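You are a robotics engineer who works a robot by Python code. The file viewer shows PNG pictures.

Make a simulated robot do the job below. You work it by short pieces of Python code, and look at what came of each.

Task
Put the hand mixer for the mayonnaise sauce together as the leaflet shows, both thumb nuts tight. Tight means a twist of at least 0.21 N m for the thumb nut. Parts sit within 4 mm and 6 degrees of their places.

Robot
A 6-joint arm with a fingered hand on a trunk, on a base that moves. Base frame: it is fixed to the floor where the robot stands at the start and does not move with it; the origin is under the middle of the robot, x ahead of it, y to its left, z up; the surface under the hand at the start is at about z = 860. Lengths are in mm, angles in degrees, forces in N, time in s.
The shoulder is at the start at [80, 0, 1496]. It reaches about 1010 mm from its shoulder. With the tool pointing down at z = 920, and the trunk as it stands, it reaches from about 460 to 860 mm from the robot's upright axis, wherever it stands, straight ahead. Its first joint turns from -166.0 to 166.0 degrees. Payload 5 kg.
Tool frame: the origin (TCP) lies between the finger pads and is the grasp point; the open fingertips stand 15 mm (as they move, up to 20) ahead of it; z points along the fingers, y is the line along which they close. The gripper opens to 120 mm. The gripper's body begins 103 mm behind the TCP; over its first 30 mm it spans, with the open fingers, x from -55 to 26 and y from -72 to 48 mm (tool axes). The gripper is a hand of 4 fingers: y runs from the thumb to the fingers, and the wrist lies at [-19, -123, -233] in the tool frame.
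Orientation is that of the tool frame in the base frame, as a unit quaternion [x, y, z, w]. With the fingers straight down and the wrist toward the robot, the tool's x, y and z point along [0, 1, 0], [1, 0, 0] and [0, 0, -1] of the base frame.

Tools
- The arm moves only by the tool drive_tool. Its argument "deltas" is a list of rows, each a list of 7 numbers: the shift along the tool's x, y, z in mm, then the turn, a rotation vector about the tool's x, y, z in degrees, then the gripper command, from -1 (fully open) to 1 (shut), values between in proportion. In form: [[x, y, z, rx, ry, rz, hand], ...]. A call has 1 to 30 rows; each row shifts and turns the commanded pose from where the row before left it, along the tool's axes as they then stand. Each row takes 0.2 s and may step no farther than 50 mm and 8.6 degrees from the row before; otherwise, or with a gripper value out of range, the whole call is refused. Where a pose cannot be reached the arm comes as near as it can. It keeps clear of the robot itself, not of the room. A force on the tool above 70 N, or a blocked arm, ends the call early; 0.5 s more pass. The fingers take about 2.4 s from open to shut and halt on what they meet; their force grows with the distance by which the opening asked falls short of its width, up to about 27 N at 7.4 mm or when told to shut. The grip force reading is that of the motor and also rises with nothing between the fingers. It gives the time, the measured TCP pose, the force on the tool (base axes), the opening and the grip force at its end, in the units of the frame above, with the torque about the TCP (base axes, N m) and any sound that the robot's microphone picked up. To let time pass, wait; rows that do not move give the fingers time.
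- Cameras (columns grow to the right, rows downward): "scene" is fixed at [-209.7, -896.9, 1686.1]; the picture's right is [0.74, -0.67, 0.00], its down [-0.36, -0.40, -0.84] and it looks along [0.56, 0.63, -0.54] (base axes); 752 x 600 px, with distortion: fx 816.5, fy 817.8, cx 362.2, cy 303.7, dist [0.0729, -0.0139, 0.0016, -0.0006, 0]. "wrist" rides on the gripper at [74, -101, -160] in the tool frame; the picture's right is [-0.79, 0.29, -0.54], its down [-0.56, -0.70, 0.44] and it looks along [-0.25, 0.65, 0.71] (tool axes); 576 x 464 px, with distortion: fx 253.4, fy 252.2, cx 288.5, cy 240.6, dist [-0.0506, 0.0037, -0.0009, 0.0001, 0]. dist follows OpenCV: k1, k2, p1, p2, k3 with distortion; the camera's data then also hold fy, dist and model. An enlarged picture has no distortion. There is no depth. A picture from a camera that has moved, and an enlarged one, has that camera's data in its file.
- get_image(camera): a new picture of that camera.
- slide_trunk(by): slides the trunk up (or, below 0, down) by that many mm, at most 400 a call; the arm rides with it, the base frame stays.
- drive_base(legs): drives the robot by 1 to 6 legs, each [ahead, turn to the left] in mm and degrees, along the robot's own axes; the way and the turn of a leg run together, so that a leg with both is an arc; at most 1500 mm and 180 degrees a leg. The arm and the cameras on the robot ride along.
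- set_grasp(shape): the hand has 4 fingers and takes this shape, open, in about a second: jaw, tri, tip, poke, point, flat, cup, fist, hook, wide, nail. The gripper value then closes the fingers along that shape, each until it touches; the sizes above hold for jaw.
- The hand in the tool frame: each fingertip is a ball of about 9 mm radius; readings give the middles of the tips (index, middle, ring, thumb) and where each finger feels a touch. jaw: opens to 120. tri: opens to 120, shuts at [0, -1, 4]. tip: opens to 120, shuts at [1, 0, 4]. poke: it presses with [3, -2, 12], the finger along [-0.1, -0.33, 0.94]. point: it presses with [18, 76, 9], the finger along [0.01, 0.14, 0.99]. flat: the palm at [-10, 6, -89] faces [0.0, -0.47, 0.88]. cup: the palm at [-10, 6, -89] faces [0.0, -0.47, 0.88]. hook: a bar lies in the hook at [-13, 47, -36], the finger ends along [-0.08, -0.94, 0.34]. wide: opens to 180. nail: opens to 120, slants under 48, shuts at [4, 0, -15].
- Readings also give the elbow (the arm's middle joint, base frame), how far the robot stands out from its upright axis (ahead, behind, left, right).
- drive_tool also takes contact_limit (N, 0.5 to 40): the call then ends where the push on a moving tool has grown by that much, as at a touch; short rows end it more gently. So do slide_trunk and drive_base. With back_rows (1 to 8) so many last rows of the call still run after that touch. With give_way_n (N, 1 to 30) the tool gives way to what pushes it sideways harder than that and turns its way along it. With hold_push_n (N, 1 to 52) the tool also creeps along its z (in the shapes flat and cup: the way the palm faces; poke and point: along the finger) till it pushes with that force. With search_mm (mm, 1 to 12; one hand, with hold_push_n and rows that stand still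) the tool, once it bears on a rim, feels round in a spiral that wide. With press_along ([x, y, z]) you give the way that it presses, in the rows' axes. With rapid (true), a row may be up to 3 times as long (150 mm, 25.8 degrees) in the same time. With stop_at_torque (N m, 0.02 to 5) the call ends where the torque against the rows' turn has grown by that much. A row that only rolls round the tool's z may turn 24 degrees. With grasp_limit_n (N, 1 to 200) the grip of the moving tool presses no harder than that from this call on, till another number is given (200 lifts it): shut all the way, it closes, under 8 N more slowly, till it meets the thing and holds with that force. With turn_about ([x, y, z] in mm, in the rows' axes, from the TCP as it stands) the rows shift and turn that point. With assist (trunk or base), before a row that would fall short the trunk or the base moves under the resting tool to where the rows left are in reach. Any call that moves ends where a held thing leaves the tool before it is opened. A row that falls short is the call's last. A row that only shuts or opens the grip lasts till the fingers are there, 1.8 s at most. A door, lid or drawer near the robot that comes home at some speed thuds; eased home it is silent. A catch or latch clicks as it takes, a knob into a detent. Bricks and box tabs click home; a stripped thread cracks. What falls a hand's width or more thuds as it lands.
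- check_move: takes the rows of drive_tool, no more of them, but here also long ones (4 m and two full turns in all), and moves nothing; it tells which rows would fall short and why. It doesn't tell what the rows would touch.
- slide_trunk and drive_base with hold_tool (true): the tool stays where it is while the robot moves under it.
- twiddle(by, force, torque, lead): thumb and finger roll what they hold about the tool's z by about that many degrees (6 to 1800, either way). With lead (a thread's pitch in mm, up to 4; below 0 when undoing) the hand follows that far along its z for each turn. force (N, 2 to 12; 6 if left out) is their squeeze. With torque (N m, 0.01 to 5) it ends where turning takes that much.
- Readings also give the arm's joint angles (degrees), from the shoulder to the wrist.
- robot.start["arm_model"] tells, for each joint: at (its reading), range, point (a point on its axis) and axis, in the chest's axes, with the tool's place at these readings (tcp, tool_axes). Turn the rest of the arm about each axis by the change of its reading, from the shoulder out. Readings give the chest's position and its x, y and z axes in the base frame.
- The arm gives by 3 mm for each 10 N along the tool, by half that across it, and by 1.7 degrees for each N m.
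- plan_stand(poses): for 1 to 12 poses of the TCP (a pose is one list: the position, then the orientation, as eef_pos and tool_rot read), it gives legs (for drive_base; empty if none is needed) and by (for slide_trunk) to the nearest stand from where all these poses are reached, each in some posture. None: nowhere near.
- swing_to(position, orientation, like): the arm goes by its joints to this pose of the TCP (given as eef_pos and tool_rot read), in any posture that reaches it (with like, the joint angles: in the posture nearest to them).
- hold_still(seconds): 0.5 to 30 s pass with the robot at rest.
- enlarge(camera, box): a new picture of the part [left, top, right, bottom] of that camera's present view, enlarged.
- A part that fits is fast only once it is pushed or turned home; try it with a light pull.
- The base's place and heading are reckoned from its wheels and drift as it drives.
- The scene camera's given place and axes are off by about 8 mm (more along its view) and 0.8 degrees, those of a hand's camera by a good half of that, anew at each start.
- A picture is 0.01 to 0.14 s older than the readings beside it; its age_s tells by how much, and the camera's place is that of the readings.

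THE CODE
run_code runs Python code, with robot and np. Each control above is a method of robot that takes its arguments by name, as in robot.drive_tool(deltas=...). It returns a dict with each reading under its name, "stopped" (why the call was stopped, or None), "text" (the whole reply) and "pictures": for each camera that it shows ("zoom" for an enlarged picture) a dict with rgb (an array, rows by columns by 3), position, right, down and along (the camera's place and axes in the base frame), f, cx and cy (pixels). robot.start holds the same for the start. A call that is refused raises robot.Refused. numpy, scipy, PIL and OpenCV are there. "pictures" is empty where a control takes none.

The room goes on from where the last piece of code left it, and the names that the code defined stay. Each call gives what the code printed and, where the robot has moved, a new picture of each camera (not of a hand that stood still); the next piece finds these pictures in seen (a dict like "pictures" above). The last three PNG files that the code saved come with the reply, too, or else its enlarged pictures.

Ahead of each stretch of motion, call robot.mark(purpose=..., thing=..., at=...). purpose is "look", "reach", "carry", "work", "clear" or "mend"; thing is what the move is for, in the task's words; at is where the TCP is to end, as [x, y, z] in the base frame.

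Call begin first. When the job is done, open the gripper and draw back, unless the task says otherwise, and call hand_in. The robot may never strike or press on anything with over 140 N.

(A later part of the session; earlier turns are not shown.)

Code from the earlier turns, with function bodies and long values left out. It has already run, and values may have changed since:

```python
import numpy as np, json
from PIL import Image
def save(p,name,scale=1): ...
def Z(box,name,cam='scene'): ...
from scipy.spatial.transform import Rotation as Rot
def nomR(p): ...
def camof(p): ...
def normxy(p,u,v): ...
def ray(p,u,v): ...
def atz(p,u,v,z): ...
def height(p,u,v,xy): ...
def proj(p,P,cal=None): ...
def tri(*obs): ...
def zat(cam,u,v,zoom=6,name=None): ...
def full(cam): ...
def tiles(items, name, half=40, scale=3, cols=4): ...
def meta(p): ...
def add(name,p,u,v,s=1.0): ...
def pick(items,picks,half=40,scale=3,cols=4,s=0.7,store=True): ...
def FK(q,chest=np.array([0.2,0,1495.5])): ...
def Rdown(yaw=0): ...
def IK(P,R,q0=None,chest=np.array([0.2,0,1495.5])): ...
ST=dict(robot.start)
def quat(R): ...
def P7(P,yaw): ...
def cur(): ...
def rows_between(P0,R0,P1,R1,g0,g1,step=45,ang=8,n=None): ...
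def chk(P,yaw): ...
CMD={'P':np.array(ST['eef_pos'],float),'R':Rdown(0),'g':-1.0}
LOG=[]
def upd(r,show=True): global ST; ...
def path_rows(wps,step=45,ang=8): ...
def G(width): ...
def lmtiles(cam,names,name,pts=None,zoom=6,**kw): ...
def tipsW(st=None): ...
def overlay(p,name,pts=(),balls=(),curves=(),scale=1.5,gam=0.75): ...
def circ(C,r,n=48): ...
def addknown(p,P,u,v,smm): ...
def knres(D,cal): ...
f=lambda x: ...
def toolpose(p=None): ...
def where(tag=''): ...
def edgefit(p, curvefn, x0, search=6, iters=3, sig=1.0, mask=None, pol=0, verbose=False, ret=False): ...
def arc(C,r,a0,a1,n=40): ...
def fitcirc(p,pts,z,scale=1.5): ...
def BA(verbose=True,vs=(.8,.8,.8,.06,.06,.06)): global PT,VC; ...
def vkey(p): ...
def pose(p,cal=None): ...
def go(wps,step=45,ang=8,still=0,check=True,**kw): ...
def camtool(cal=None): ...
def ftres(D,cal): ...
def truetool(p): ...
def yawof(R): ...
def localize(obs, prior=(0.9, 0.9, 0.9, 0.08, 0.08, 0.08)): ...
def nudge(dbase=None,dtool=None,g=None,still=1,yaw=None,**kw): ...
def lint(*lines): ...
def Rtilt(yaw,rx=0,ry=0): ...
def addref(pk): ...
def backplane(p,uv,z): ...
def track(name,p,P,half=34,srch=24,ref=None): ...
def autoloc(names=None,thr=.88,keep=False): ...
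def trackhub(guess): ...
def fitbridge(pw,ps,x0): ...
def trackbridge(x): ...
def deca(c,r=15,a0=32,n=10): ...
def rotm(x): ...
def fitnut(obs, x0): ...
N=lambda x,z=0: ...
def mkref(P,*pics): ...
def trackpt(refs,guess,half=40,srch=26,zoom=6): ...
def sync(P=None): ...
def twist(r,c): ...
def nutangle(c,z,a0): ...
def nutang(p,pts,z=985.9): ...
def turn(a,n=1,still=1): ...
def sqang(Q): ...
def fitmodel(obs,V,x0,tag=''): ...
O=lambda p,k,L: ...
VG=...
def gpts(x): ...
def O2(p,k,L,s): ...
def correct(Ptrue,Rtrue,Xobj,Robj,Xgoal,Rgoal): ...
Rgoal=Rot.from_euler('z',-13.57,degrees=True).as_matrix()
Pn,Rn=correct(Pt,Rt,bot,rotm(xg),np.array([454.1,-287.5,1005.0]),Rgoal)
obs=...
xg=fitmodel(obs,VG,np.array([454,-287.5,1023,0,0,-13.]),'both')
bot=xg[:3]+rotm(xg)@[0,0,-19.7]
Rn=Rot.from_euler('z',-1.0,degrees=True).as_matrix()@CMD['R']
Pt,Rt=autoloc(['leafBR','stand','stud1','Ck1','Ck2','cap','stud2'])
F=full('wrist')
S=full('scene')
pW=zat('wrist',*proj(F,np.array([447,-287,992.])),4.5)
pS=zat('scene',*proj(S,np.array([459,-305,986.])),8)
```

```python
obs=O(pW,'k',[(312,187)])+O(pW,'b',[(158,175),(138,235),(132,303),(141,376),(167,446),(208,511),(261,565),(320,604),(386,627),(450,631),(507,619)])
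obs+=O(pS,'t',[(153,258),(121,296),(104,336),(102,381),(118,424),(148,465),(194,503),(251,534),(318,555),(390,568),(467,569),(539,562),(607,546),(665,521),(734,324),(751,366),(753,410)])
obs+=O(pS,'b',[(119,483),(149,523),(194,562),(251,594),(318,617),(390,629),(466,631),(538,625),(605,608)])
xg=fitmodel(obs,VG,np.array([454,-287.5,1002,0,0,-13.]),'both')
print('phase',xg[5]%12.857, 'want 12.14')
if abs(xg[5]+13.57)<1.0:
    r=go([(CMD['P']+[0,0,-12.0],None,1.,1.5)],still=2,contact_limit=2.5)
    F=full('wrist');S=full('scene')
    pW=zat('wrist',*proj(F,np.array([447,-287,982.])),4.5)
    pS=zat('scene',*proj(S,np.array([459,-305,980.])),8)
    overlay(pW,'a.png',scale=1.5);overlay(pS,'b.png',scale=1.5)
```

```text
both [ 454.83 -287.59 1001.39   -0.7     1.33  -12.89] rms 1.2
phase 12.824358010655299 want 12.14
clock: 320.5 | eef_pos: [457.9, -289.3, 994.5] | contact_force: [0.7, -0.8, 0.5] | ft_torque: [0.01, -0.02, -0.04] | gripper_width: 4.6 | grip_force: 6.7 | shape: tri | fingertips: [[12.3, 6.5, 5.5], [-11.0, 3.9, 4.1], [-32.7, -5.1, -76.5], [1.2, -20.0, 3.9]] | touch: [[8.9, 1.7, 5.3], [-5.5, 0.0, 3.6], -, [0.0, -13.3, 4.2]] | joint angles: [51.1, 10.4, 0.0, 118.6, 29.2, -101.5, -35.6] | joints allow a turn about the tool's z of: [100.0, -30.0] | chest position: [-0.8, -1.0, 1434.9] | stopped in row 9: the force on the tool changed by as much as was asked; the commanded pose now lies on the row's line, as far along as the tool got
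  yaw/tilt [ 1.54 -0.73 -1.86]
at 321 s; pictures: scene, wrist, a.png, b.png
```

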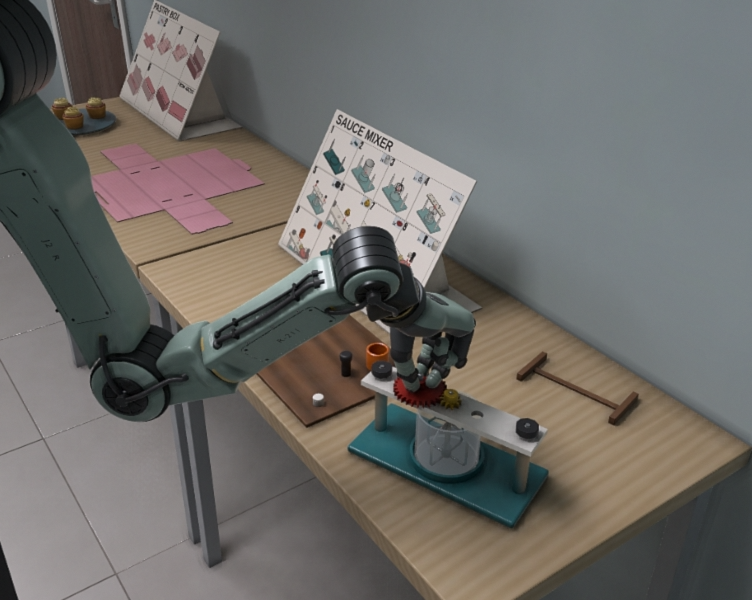

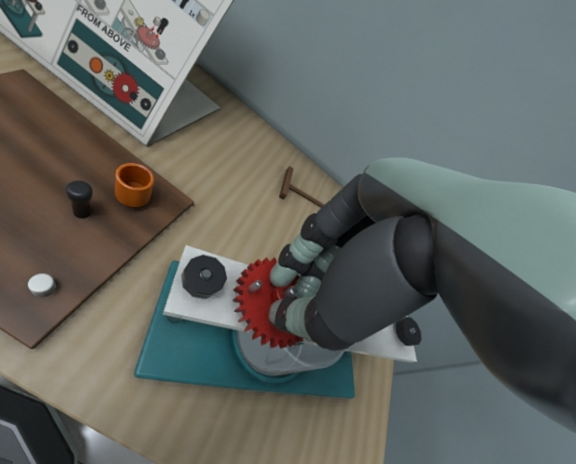

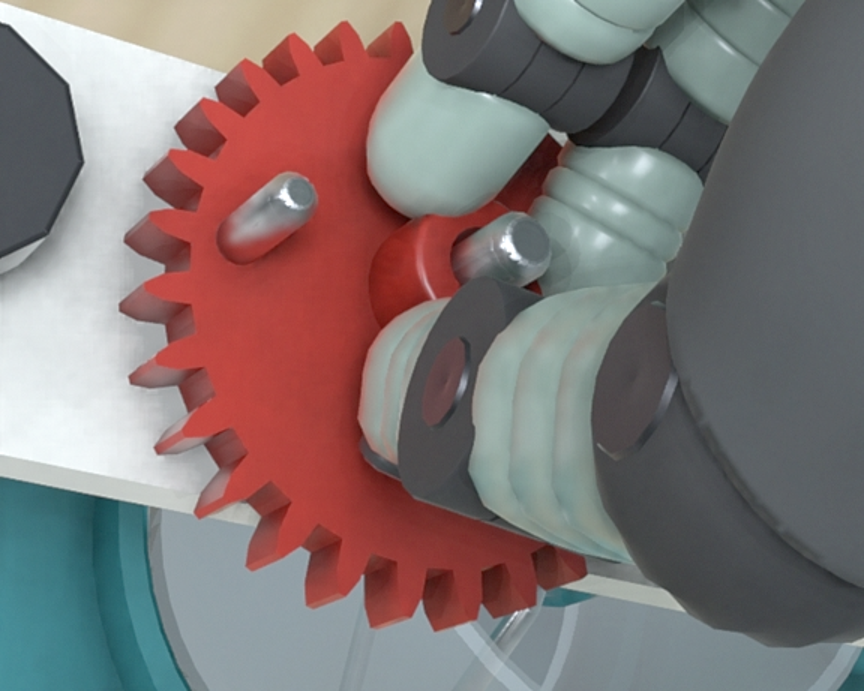

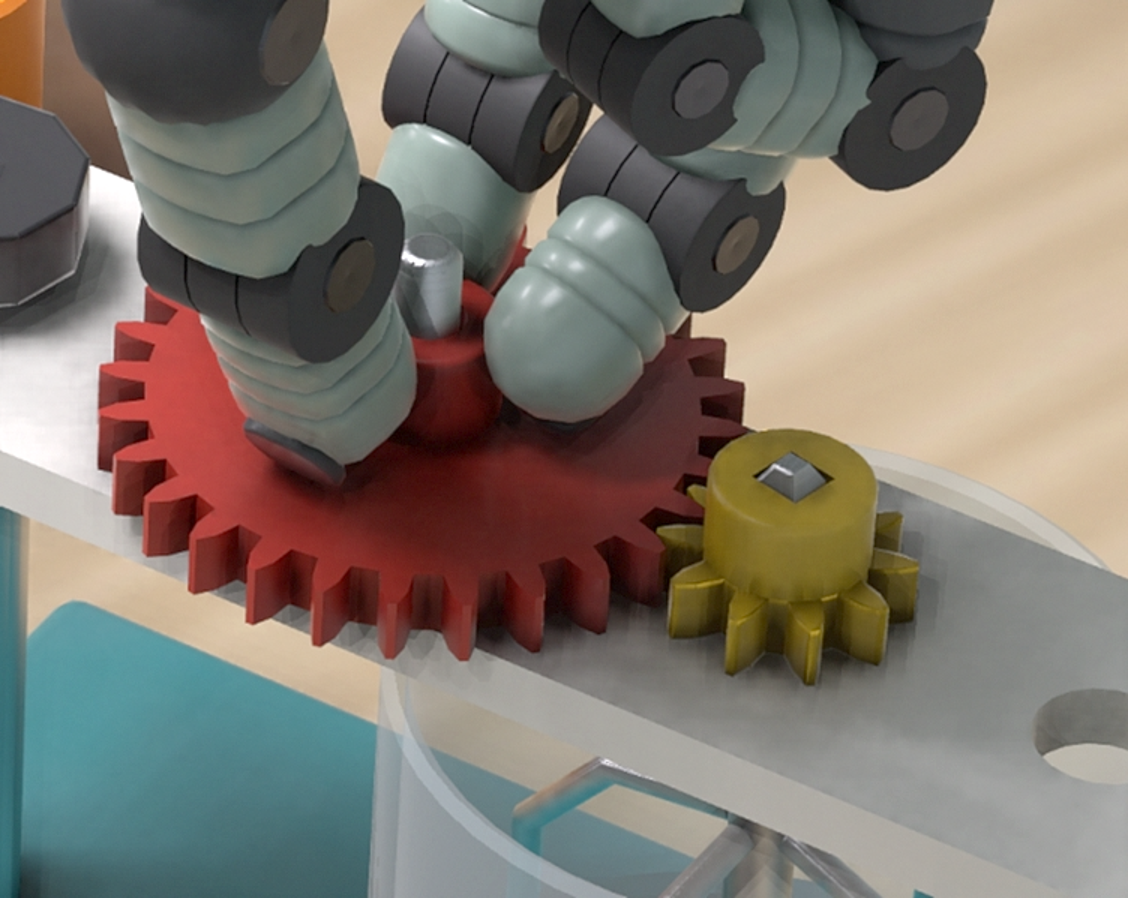

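```python
def mont(ps,name,cols=2,scale=1.0,crop=None):
    ims=[]
    for p in ps:
        t=p['rgb'].astype(float); g=np.percentile(t,99.7); t=np.clip((t/max(g,30))**.7*250,0,255).astype(np.uint8)
        im=Image.fromarray(t).resize((576,464),Image.BICUBIC);ims.append(im)
    rows=(len(ims)+cols-1)//cols
    M=Image.new('RGB',(576*cols,464*rows))
    for i,im in enumerate(ims): M.paste(im,((i%cols)*576,(i//cols)*464))
    M.save(name)
ps=[]
for k,dz in [('cap',-6),('knob',-20),('funnel',-20)]:
    ps.append(zat('wrist',*proj(F,PT[k]+[0,0,dz]),9))
for k,dz in [('cap',-6),('knob',-20),('funnel',-20)]:
    ps.append(zat('scene',*proj(S,PT[k]+[0,0,dz]),14))
mont(ps,'a.png',cols=3)
p=zat('wrist',100,60,3);overlay(p,'b.png',scale=2)
```

```text
at 321 s; pictures: a.png, b.png
```

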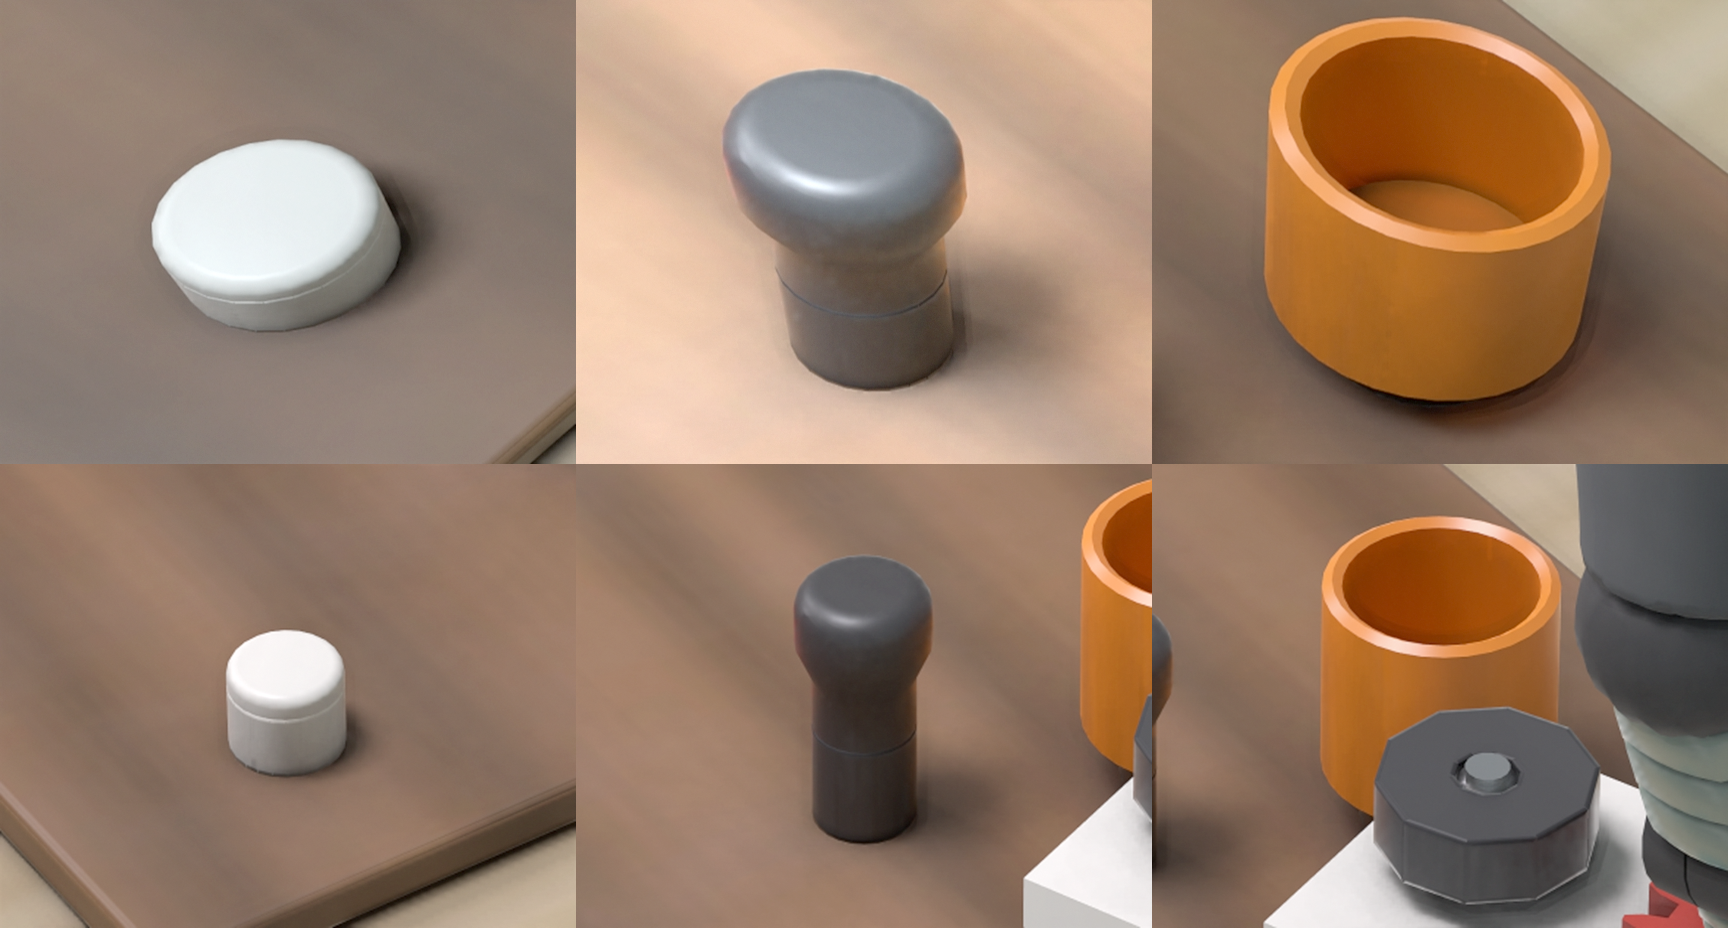

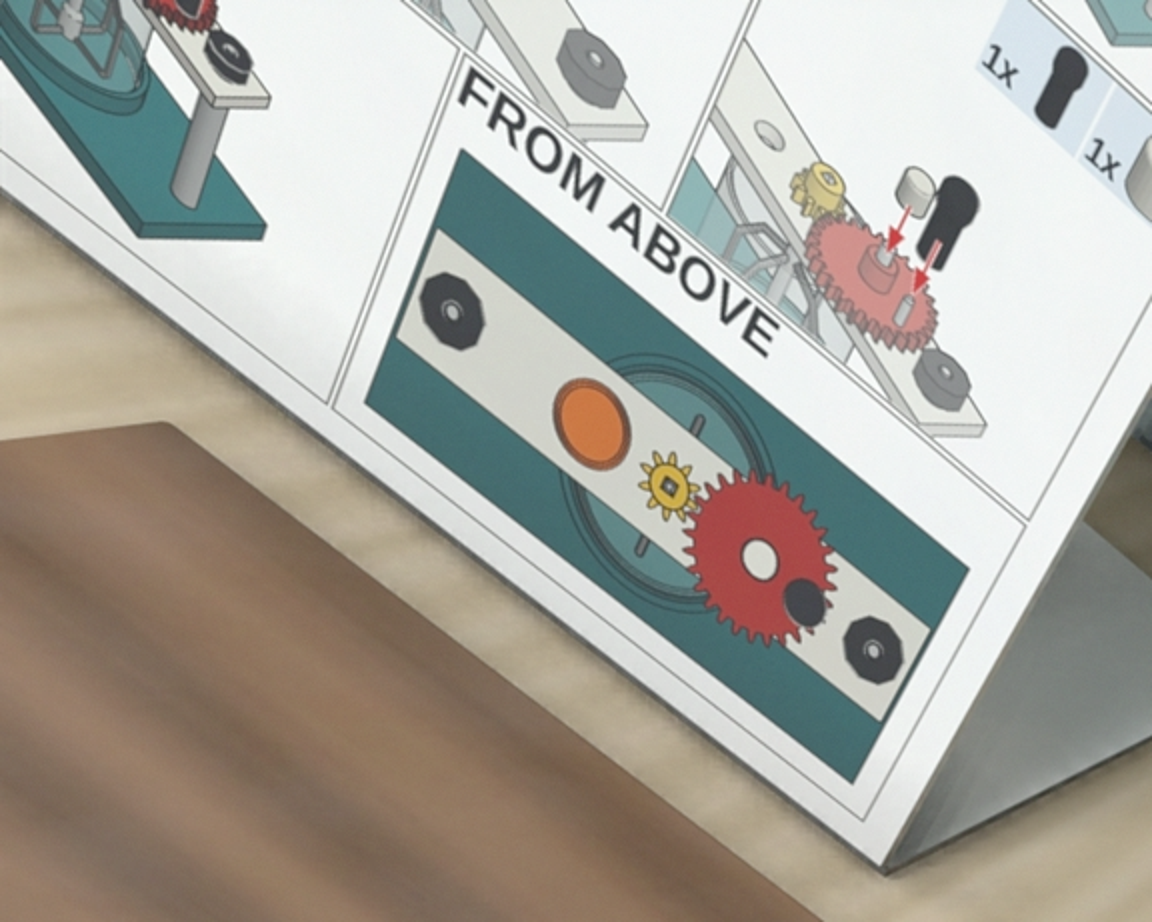

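```python
import re
for i,l in enumerate(LOG):
    t=l['text']; sh=re.search(r'shape: (\w+)',t); to=re.search(r'touch: (.*)',t)
    if sh and sh.group(1) in('tip','nail') and (l['eef_pos'][2]<915):
        print(i,l.get('clock'),sh.group(1),np.round(l['eef_pos'],1),l['gripper_width'],l['grip_force'],l['contact_force'],l['fingertips'][0],l['fingertips'][3],to.group(1) if to else '')
for yaw in [-30,-15,0,15,30]:
    print(yaw,chk([410.3,-117.5,883],yaw)[:200])
```

```text
38 72.0 tip [470.3  71.8 904.4] 46.3 0.1 [-0.3, -0.2, -0.1] [0.2, 31.5, 4.6] [-0.3, -32.6, 3.0] 
39 73.0 tip [472.7  75.1 883.2] 38.6 8.1 [0.2, 0.0, 2.1] [0.6, 24.8, 4.0] [-0.5, -26.4, 2.8] [-, -, -, [4.7, -29.1, 14.1]]
40 73.7 tip [472.6  75.1 883.2] 32.9 6.6 [0.8, 0.5, 2.5] [1.4, 24.1, 3.9] [0.1, -23.6, 3.8] [[0.8, 19.0, 6.9], -, -, [0.4, -19.1, 8.0]]
57 186.9 tip [569.7 -61.4 903.7] 43.7 0.0 [-1.1, -0.3, -0.3] [1.4, 30.5, 4.3] [-0.6, -31.2, 3.8] 
58 188.0 tip [564.5 -55.4 885.9] 39.9 0.0 [0.5, -0.7, 0.0] [-0.3, 29.3, 4.8] [-0.4, -29.4, 3.0] 
59 189.5 tip [564.5 -55.4 885.7] 27.8 6.9 [-0.7, -0.1, 0.3] [0.9, 20.4, 4.0] [-0.4, -24.0, 2.9] [[0.9, 14.0, 5.3], -, -, [-0.2, -15.8, 2.1]]
94 281.4 tip [582.3  -2.8 902.5] 37.0 0.1 [0.5, -0.8, 0.1] [1.0, 28.0, 5.2] [0.1, -29.3, 2.6] 
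95 282.0 tip [580.6  -3.  888.4] 32.1 0.1 [-0.2, 0.5, 0.0] [0.9, 23.9, 5.5] [0.0, -23.5, 2.7] 
96 283.7 tip [581.1  -3.5 888.2] 17.9 3.6 [0.5, 0.6, 1.1] [1.8, 14.2, 4.3] [-0.2, -19.5, 2.8] [[1.9, 9.0, 5.3], -, -, [1.9, -10.4, 3.6]]
-30 would fall short: row 1 (row 1: the arm would meet the robot's body; short by 41.0 mm and 5.0 degrees; the last pose is in reach with the trunk moved by -100.0 mm; with assist the robot looks for a pl
-15 would fall short: row 1 (row 1: the arm would meet the robot's body; short by 26.0 mm and 2.0 degrees; the last pose is in reach with the trunk moved by -100.0 mm; with assist the robot looks for a pl
0 every row is in reach
fingertips at the last pose, as now bent (base frame): [[418.0, -105.0, 878.0], [416.0, -128.0, 879.0], [406.0, -151.0, 960.0], [391.0, -116.0, 879.0]]
15 every row is in reach
fingertips at the last pose, as now bent (base frame): [[415.0, -104.0, 878.0], [419.0, -127.0, 879.0], [414.0, -151.0, 960.0], [391.0, -122.0, 879.0]]
30 every row is in reach
fingertips at the last pose, as now bent (base frame): [[411.0, -104.0, 878.0], [421.0, -125.0, 879.0], [423.0, -149.0, 960.0], [393.0, -127.0, 879.0]]
at 321 s; pictures: scene, wrist
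```

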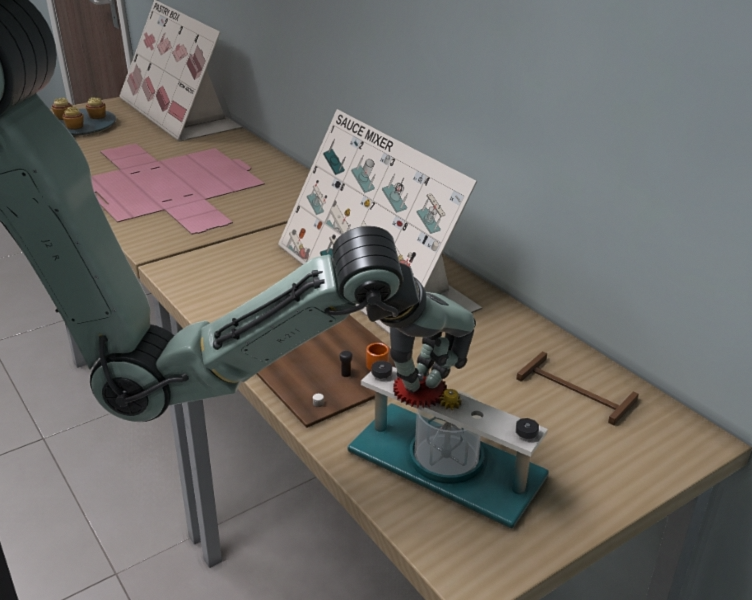

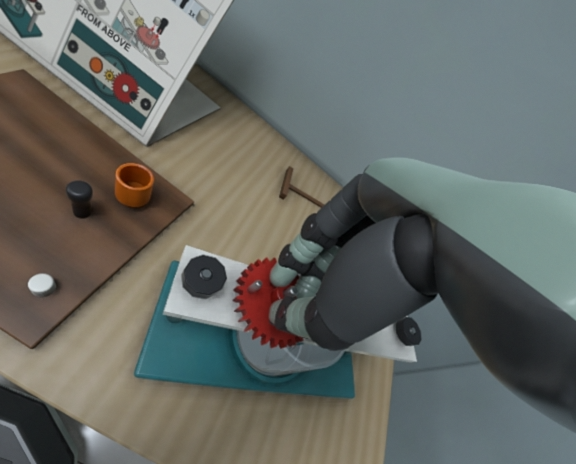

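```python
robot.mark(purpose='clear',thing='big gear',at=[458,-289,1030])
r=robot.drive_tool(deltas=[[0,0,0,0,0,0,G(30)]]);upd(r,False);CMD['g']=G(30)
r=go([(CMD['P']+[0,0,12],None,G(36),12),(CMD['P']+[-1,2,36],Rdown(0),G(60),24)])
robot.mark(purpose='reach',thing='cap',at=[410.5,-118,883.5])
r=robot.set_grasp(shape='tip');upd(r,False);CMD['g']=-1.
r=go([(np.array([445,-215,1032.]),2,G(95),40),(np.array([418,-135,1010.]),6,G(65),40),(np.array([410.7,-118,958.]),8,G(42),30),(np.array([410.7,-118,899.]),8,G(34),20)],still=2)
Pt,Rt=autoloc(['leafBR','leafBL','stand','stud1','Ck1','Ck2','knob','funnel','cap'])
F=full('wrist');S=full('scene')
pW=zat('wrist',*proj(F,PT['cap']+[0,0,5]),4.5)
pS=zat('scene',*proj(S,PT['cap']+[0,0,8]),8)
Pc,Rc=cur();balls=[(Pt+Rt@np.array(t),9) for i,t in enumerate(ST['fingertips']) if i in(0,3)]
cv=[circ(PT['cap']-[0,0,1.5],9),circ(PT['cap']-[0,0,13.3],9)]
overlay(pW,'a.png',pts=[PT['cap']],balls=balls,curves=cv);overlay(pS,'b.png',pts=[PT['cap']],balls=balls,curves=cv)
```

```text
clock: 323.3 | eef_pos: [459.2, -285.7, 1031.4] | contact_force: [-0.2, 0.0, 0.1] | ft_torque: [0.0, -0.03, -0.04] | gripper_width: 53.7 | grip_force: 0.0 | shape: tri | fingertips: [[10.9, 37.6, 4.7], [-12.5, 37.8, 4.5], [-33.3, -9.4, -65.8], [0.1, -39.3, 2.3]] | joint angles: [50.0, 13.4, 0.0, 122.2, 28.7, -107.3, -34.4] | joints allow a turn about the tool's z of: [90.0, -20.0] | chest position: [-0.7, -1.0, 1434.9]
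  yaw/tilt [-0.41  0.08  0.  ]
clock: 327.1 | eef_pos: [409.7, -118.3, 897.0] | contact_force: [-0.1, -0.6, -0.6] | mean force: [0.38, -0.07, -0.29] | ft_torque: [0.0, 0.0, -0.03] | gripper_width: 33.6 | grip_force: 0.1 | shape: tip | fingertips: [[1.1, 24.0, 4.7], [-11.3, -4.2, -57.0], [-33.3, -9.4, -65.8], [0.1, -26.0, 2.4]] | joint angles: [36.1, -14.8, 0.0, 128.0, 24.5, -85.3, -39.7] | joints allow a turn about the tool's z of: [0.0, -50.0] | chest position: [-0.9, -0.8, 1435.0]
  yaw/tilt [-0.08  0.24  7.54]
[]
at 327 s; pictures: scene, wrist, a.png, b.png
```

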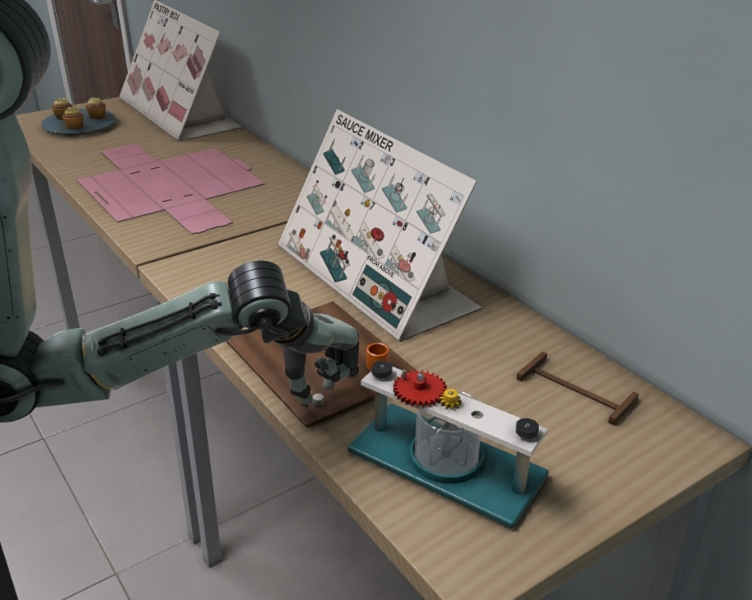

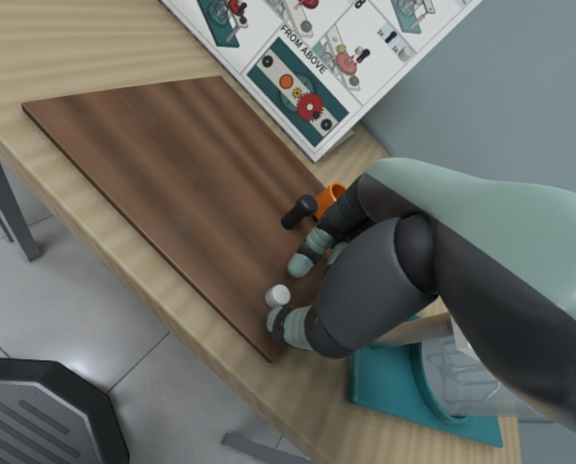

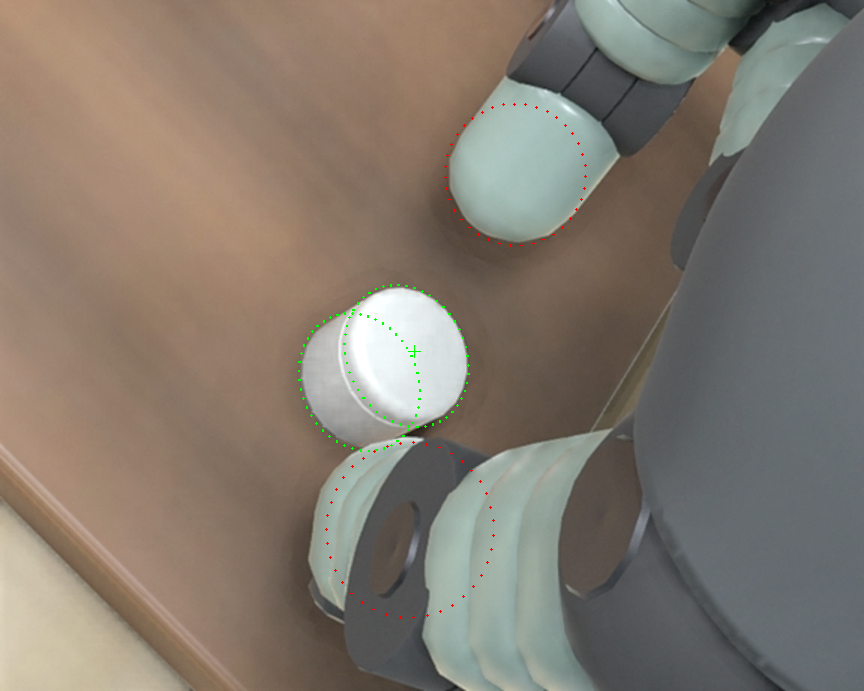

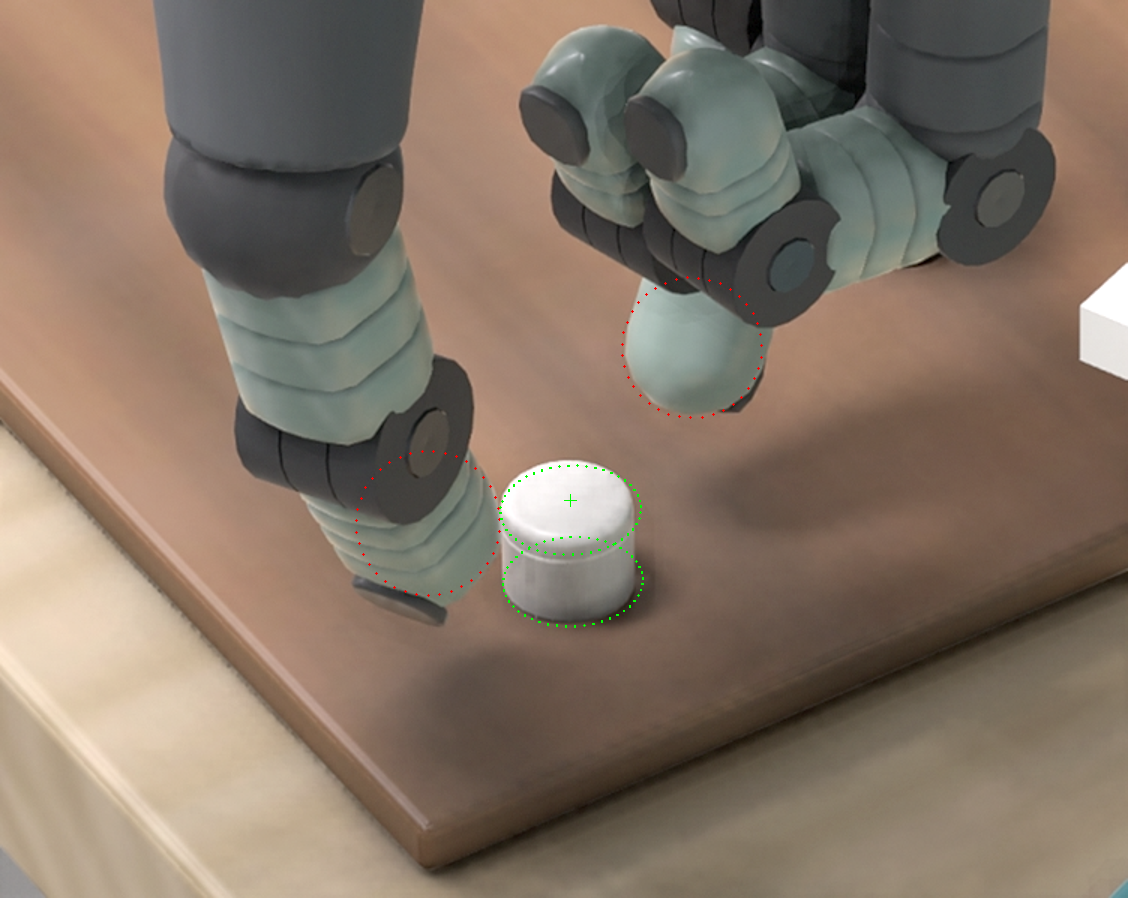

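```python
r=go([(np.array([410.9,-117.8,883.6]),8,G(28),3.5)],still=1,contact_limit=2.5)
print(ST['eef_pos'])
F=full('wrist');S=full('scene')
pW=zat('wrist',*proj(F,PT['cap']+[0,0,0]),5)
pS=zat('scene',*proj(S,PT['cap']+[0,0,0]),10)
Pt,Rt=truetool(F);balls=[(Pt+Rt@np.array(t),9) for i,t in enumerate(ST['fingertips']) if i in(0,3)]
print(Pt)
cv=[circ(PT['cap']-[0,0,1.5],8.5),circ(PT['cap']-[0,0,13.3],8.5)]
overlay(pW,'a.png',pts=[PT['cap']],balls=balls,curves=cv);overlay(pS,'b.png',pts=[PT['cap']],balls=balls,curves=cv)
```

```text
clock: 328.6 | eef_pos: [410.5, -119.1, 884.5] | contact_force: [0.1, 0.6, 0.3] | ft_torque: [0.0, -0.02, 0.0] | gripper_width: 29.2 | grip_force: 0.1 | shape: tip | fingertips: [[1.5, 22.5, 4.3], [-10.6, -4.1, -54.4], [-32.2, -8.2, -65.4], [-0.1, -24.1, 2.9]] | touch: [[5.6, 24.0, 15.3], -, -, -] | joint angles: [36.0, -15.3, 0.0, 126.0, 24.6, -82.9, -40.6] | joints allow a turn about the tool's z of: [0.0, -50.0] | chest position: [-1.0, -0.9, 1435.0]
  yaw/tilt [-0.16  0.16  7.54]
[410.5, -119.1, 884.5]
[ 409.51 -118.22  882.75]
at 329 s; pictures: scene, wrist, a.png, b.png
```

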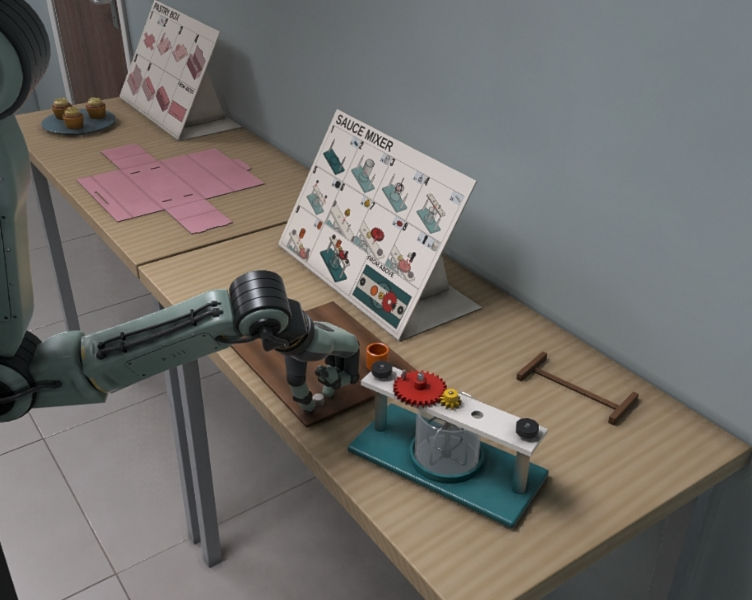

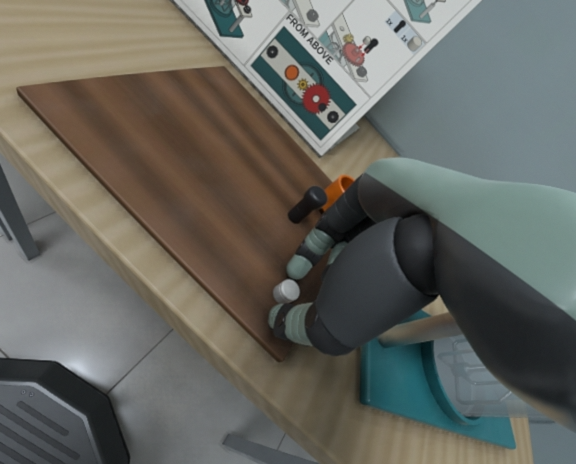

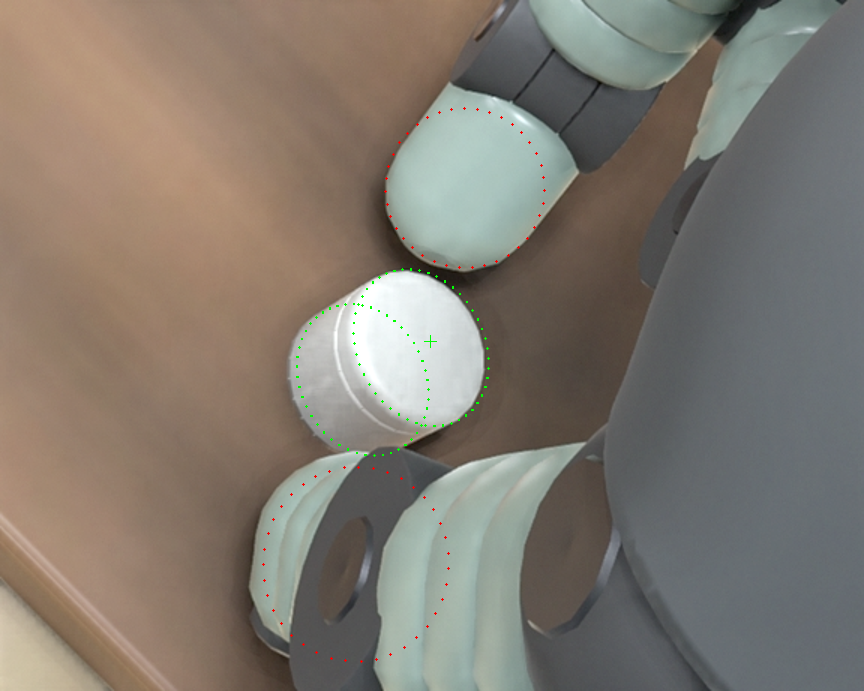

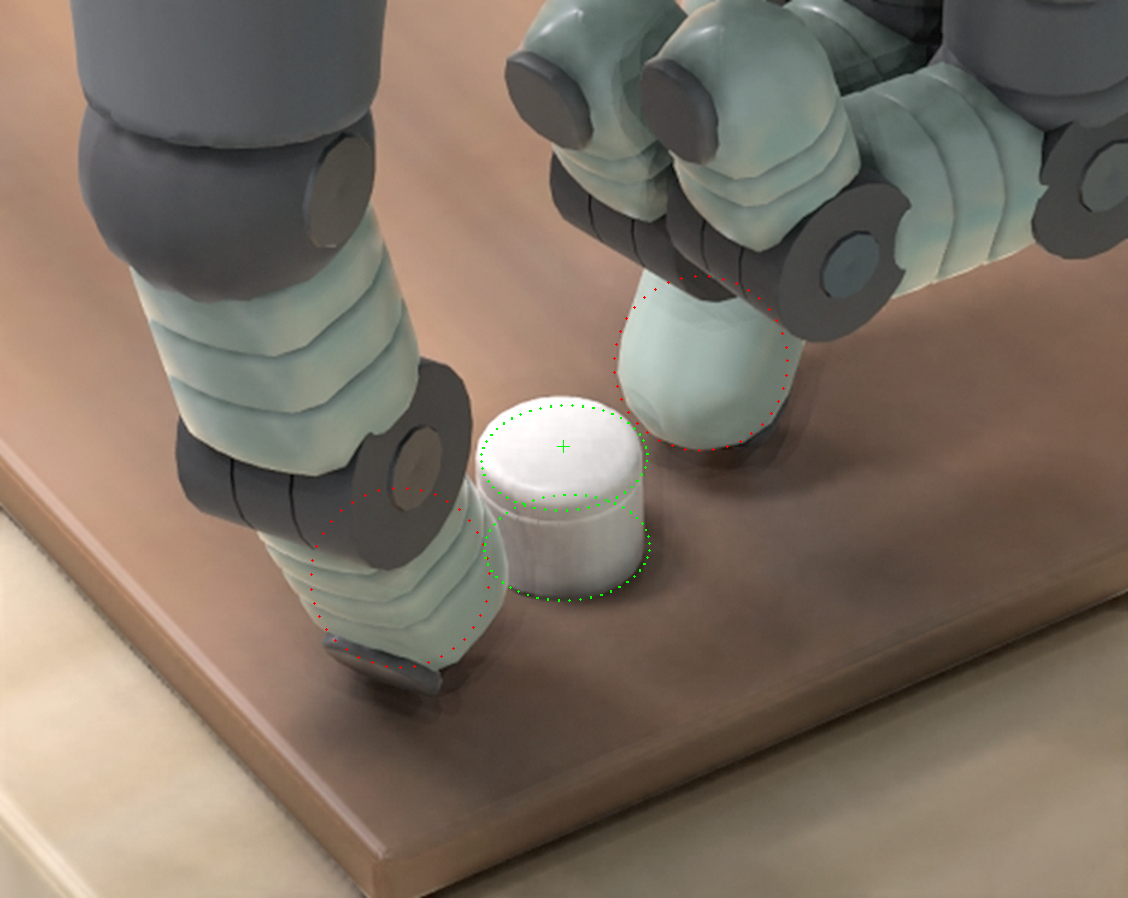

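```python
r=robot.drive_tool(deltas=[[0,0,0,0,0,0,1.]]*5,grasp_limit_n=8);upd(r);CMD['g']=1.
if r['grip_force']<3: r=robot.hold_still(seconds=0.7);upd(r)
F=full('wrist');S=full('scene')
pW=zat('wrist',*proj(F,PT['cap']+[0,0,0]),5)
pS=zat('scene',*proj(S,PT['cap']+[0,0,0]),10)
overlay(pW,'a.png',pts=[PT['cap']],curves=cv);overlay(pS,'b.png',pts=[PT['cap']],curves=cv)
```

```text
clock: 330.8 | eef_pos: [410.5, -118.9, 884.7] | contact_force: [0.7, -0.6, 1.4] | mean force: [0.25, -0.06, 1.62] | ft_torque: [0.03, -0.03, 0.02] | gripper_width: 14.7 | grip_force: 3.3 | shape: tip | fingertips: [[1.8, 14.9, 4.8], [-11.5, -4.1, -65.3], [-33.3, -6.1, -74.0], [-0.5, -18.5, 2.3]] | touch: [[3.1, 9.1, 7.6], -, -, [2.3, -9.3, 2.9]] | joint angles: [36.0, -15.3, 0.0, 126.0, 24.6, -83.0, -40.6] | joints allow a turn about the tool's z of: [0.0, -50.0] | chest position: [-1.0, -0.7, 1435.0]
  yaw/tilt [-0.16  0.16  7.54]
at 331 s; pictures: scene, wrist, a.png, b.png
```

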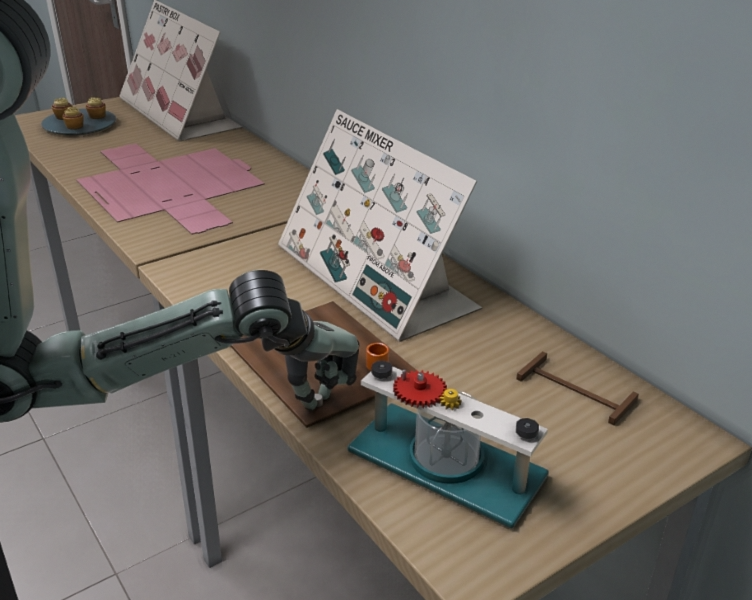

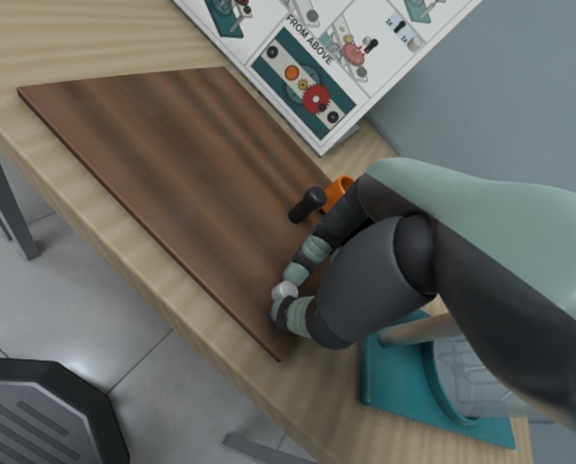

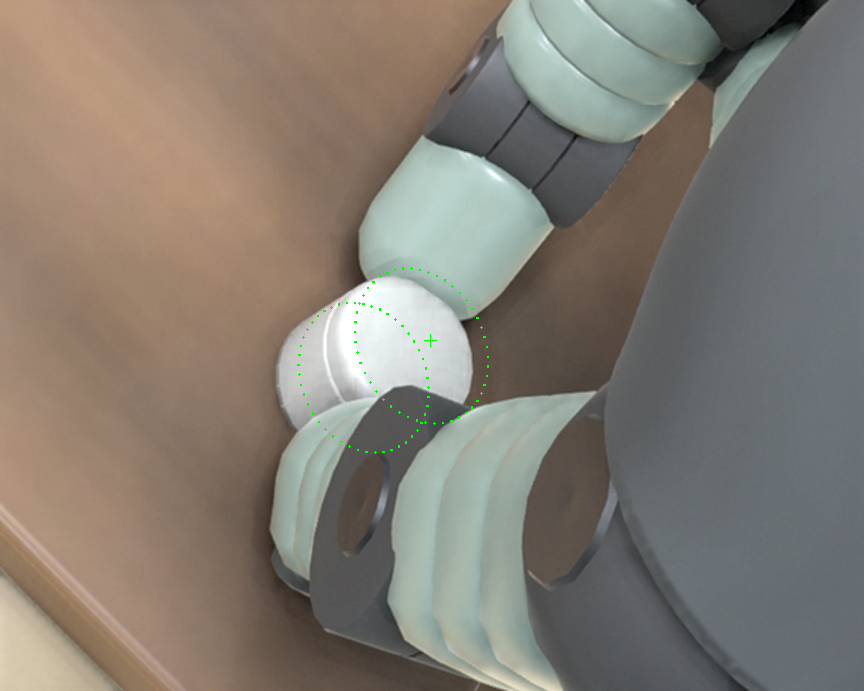

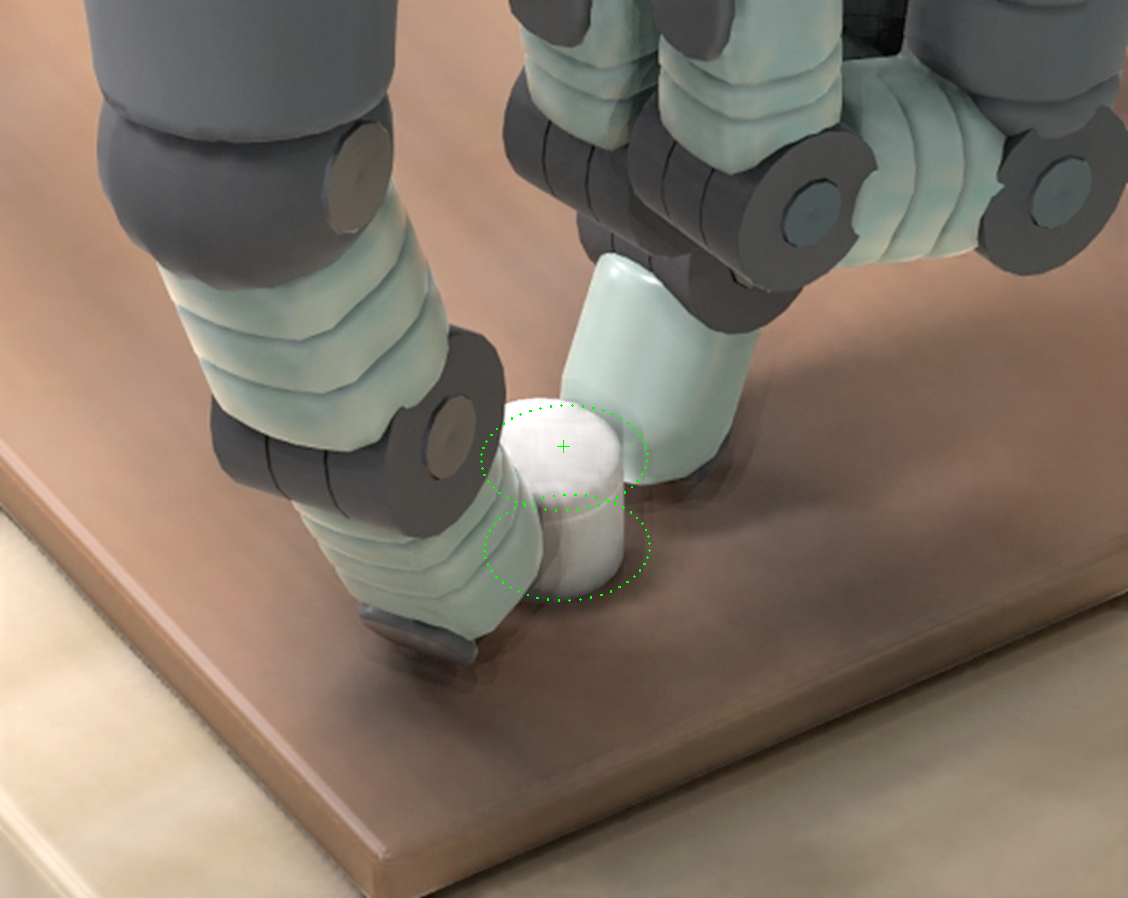

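```python
r=robot.hold_still(seconds=0.6);upd(r)
F=full('wrist');S=full('scene')
pW=zat('wrist',*proj(F,PT['cap']+[0,0,0]),5)
pS=zat('scene',*proj(S,PT['cap']+[0,0,0]),10)
overlay(pW,'a.png',pts=[PT['cap']],curves=cv);overlay(pS,'b.png',pts=[PT['cap']],curves=cv)
```

```text
clock: 331.4 | eef_pos: [410.6, -119.0, 884.7] | contact_force: [-0.1, 1.2, 1.9] | mean force: [-0.56, 0.56, 1.5] | ft_torque: [0.0, -0.03, -0.02] | gripper_width: 14.7 | grip_force: 4.1 | shape: tip | fingertips: [[1.8, 14.9, 4.8], [-11.5, -4.1, -65.3], [-33.3, -6.1, -74.0], [-0.5, -18.5, 2.3]] | touch: [[3.2, 9.6, 8.1], -, -, [1.9, -10.2, 1.8]] | joint angles: [36.1, -15.3, 0.0, 126.0, 24.6, -83.0, -40.6] | chest position: [-1.0, -0.8, 1435.0]
  yaw/tilt [-0.16  0.16  7.54]
at 331 s; pictures: scene, wrist, a.png, b.png
```

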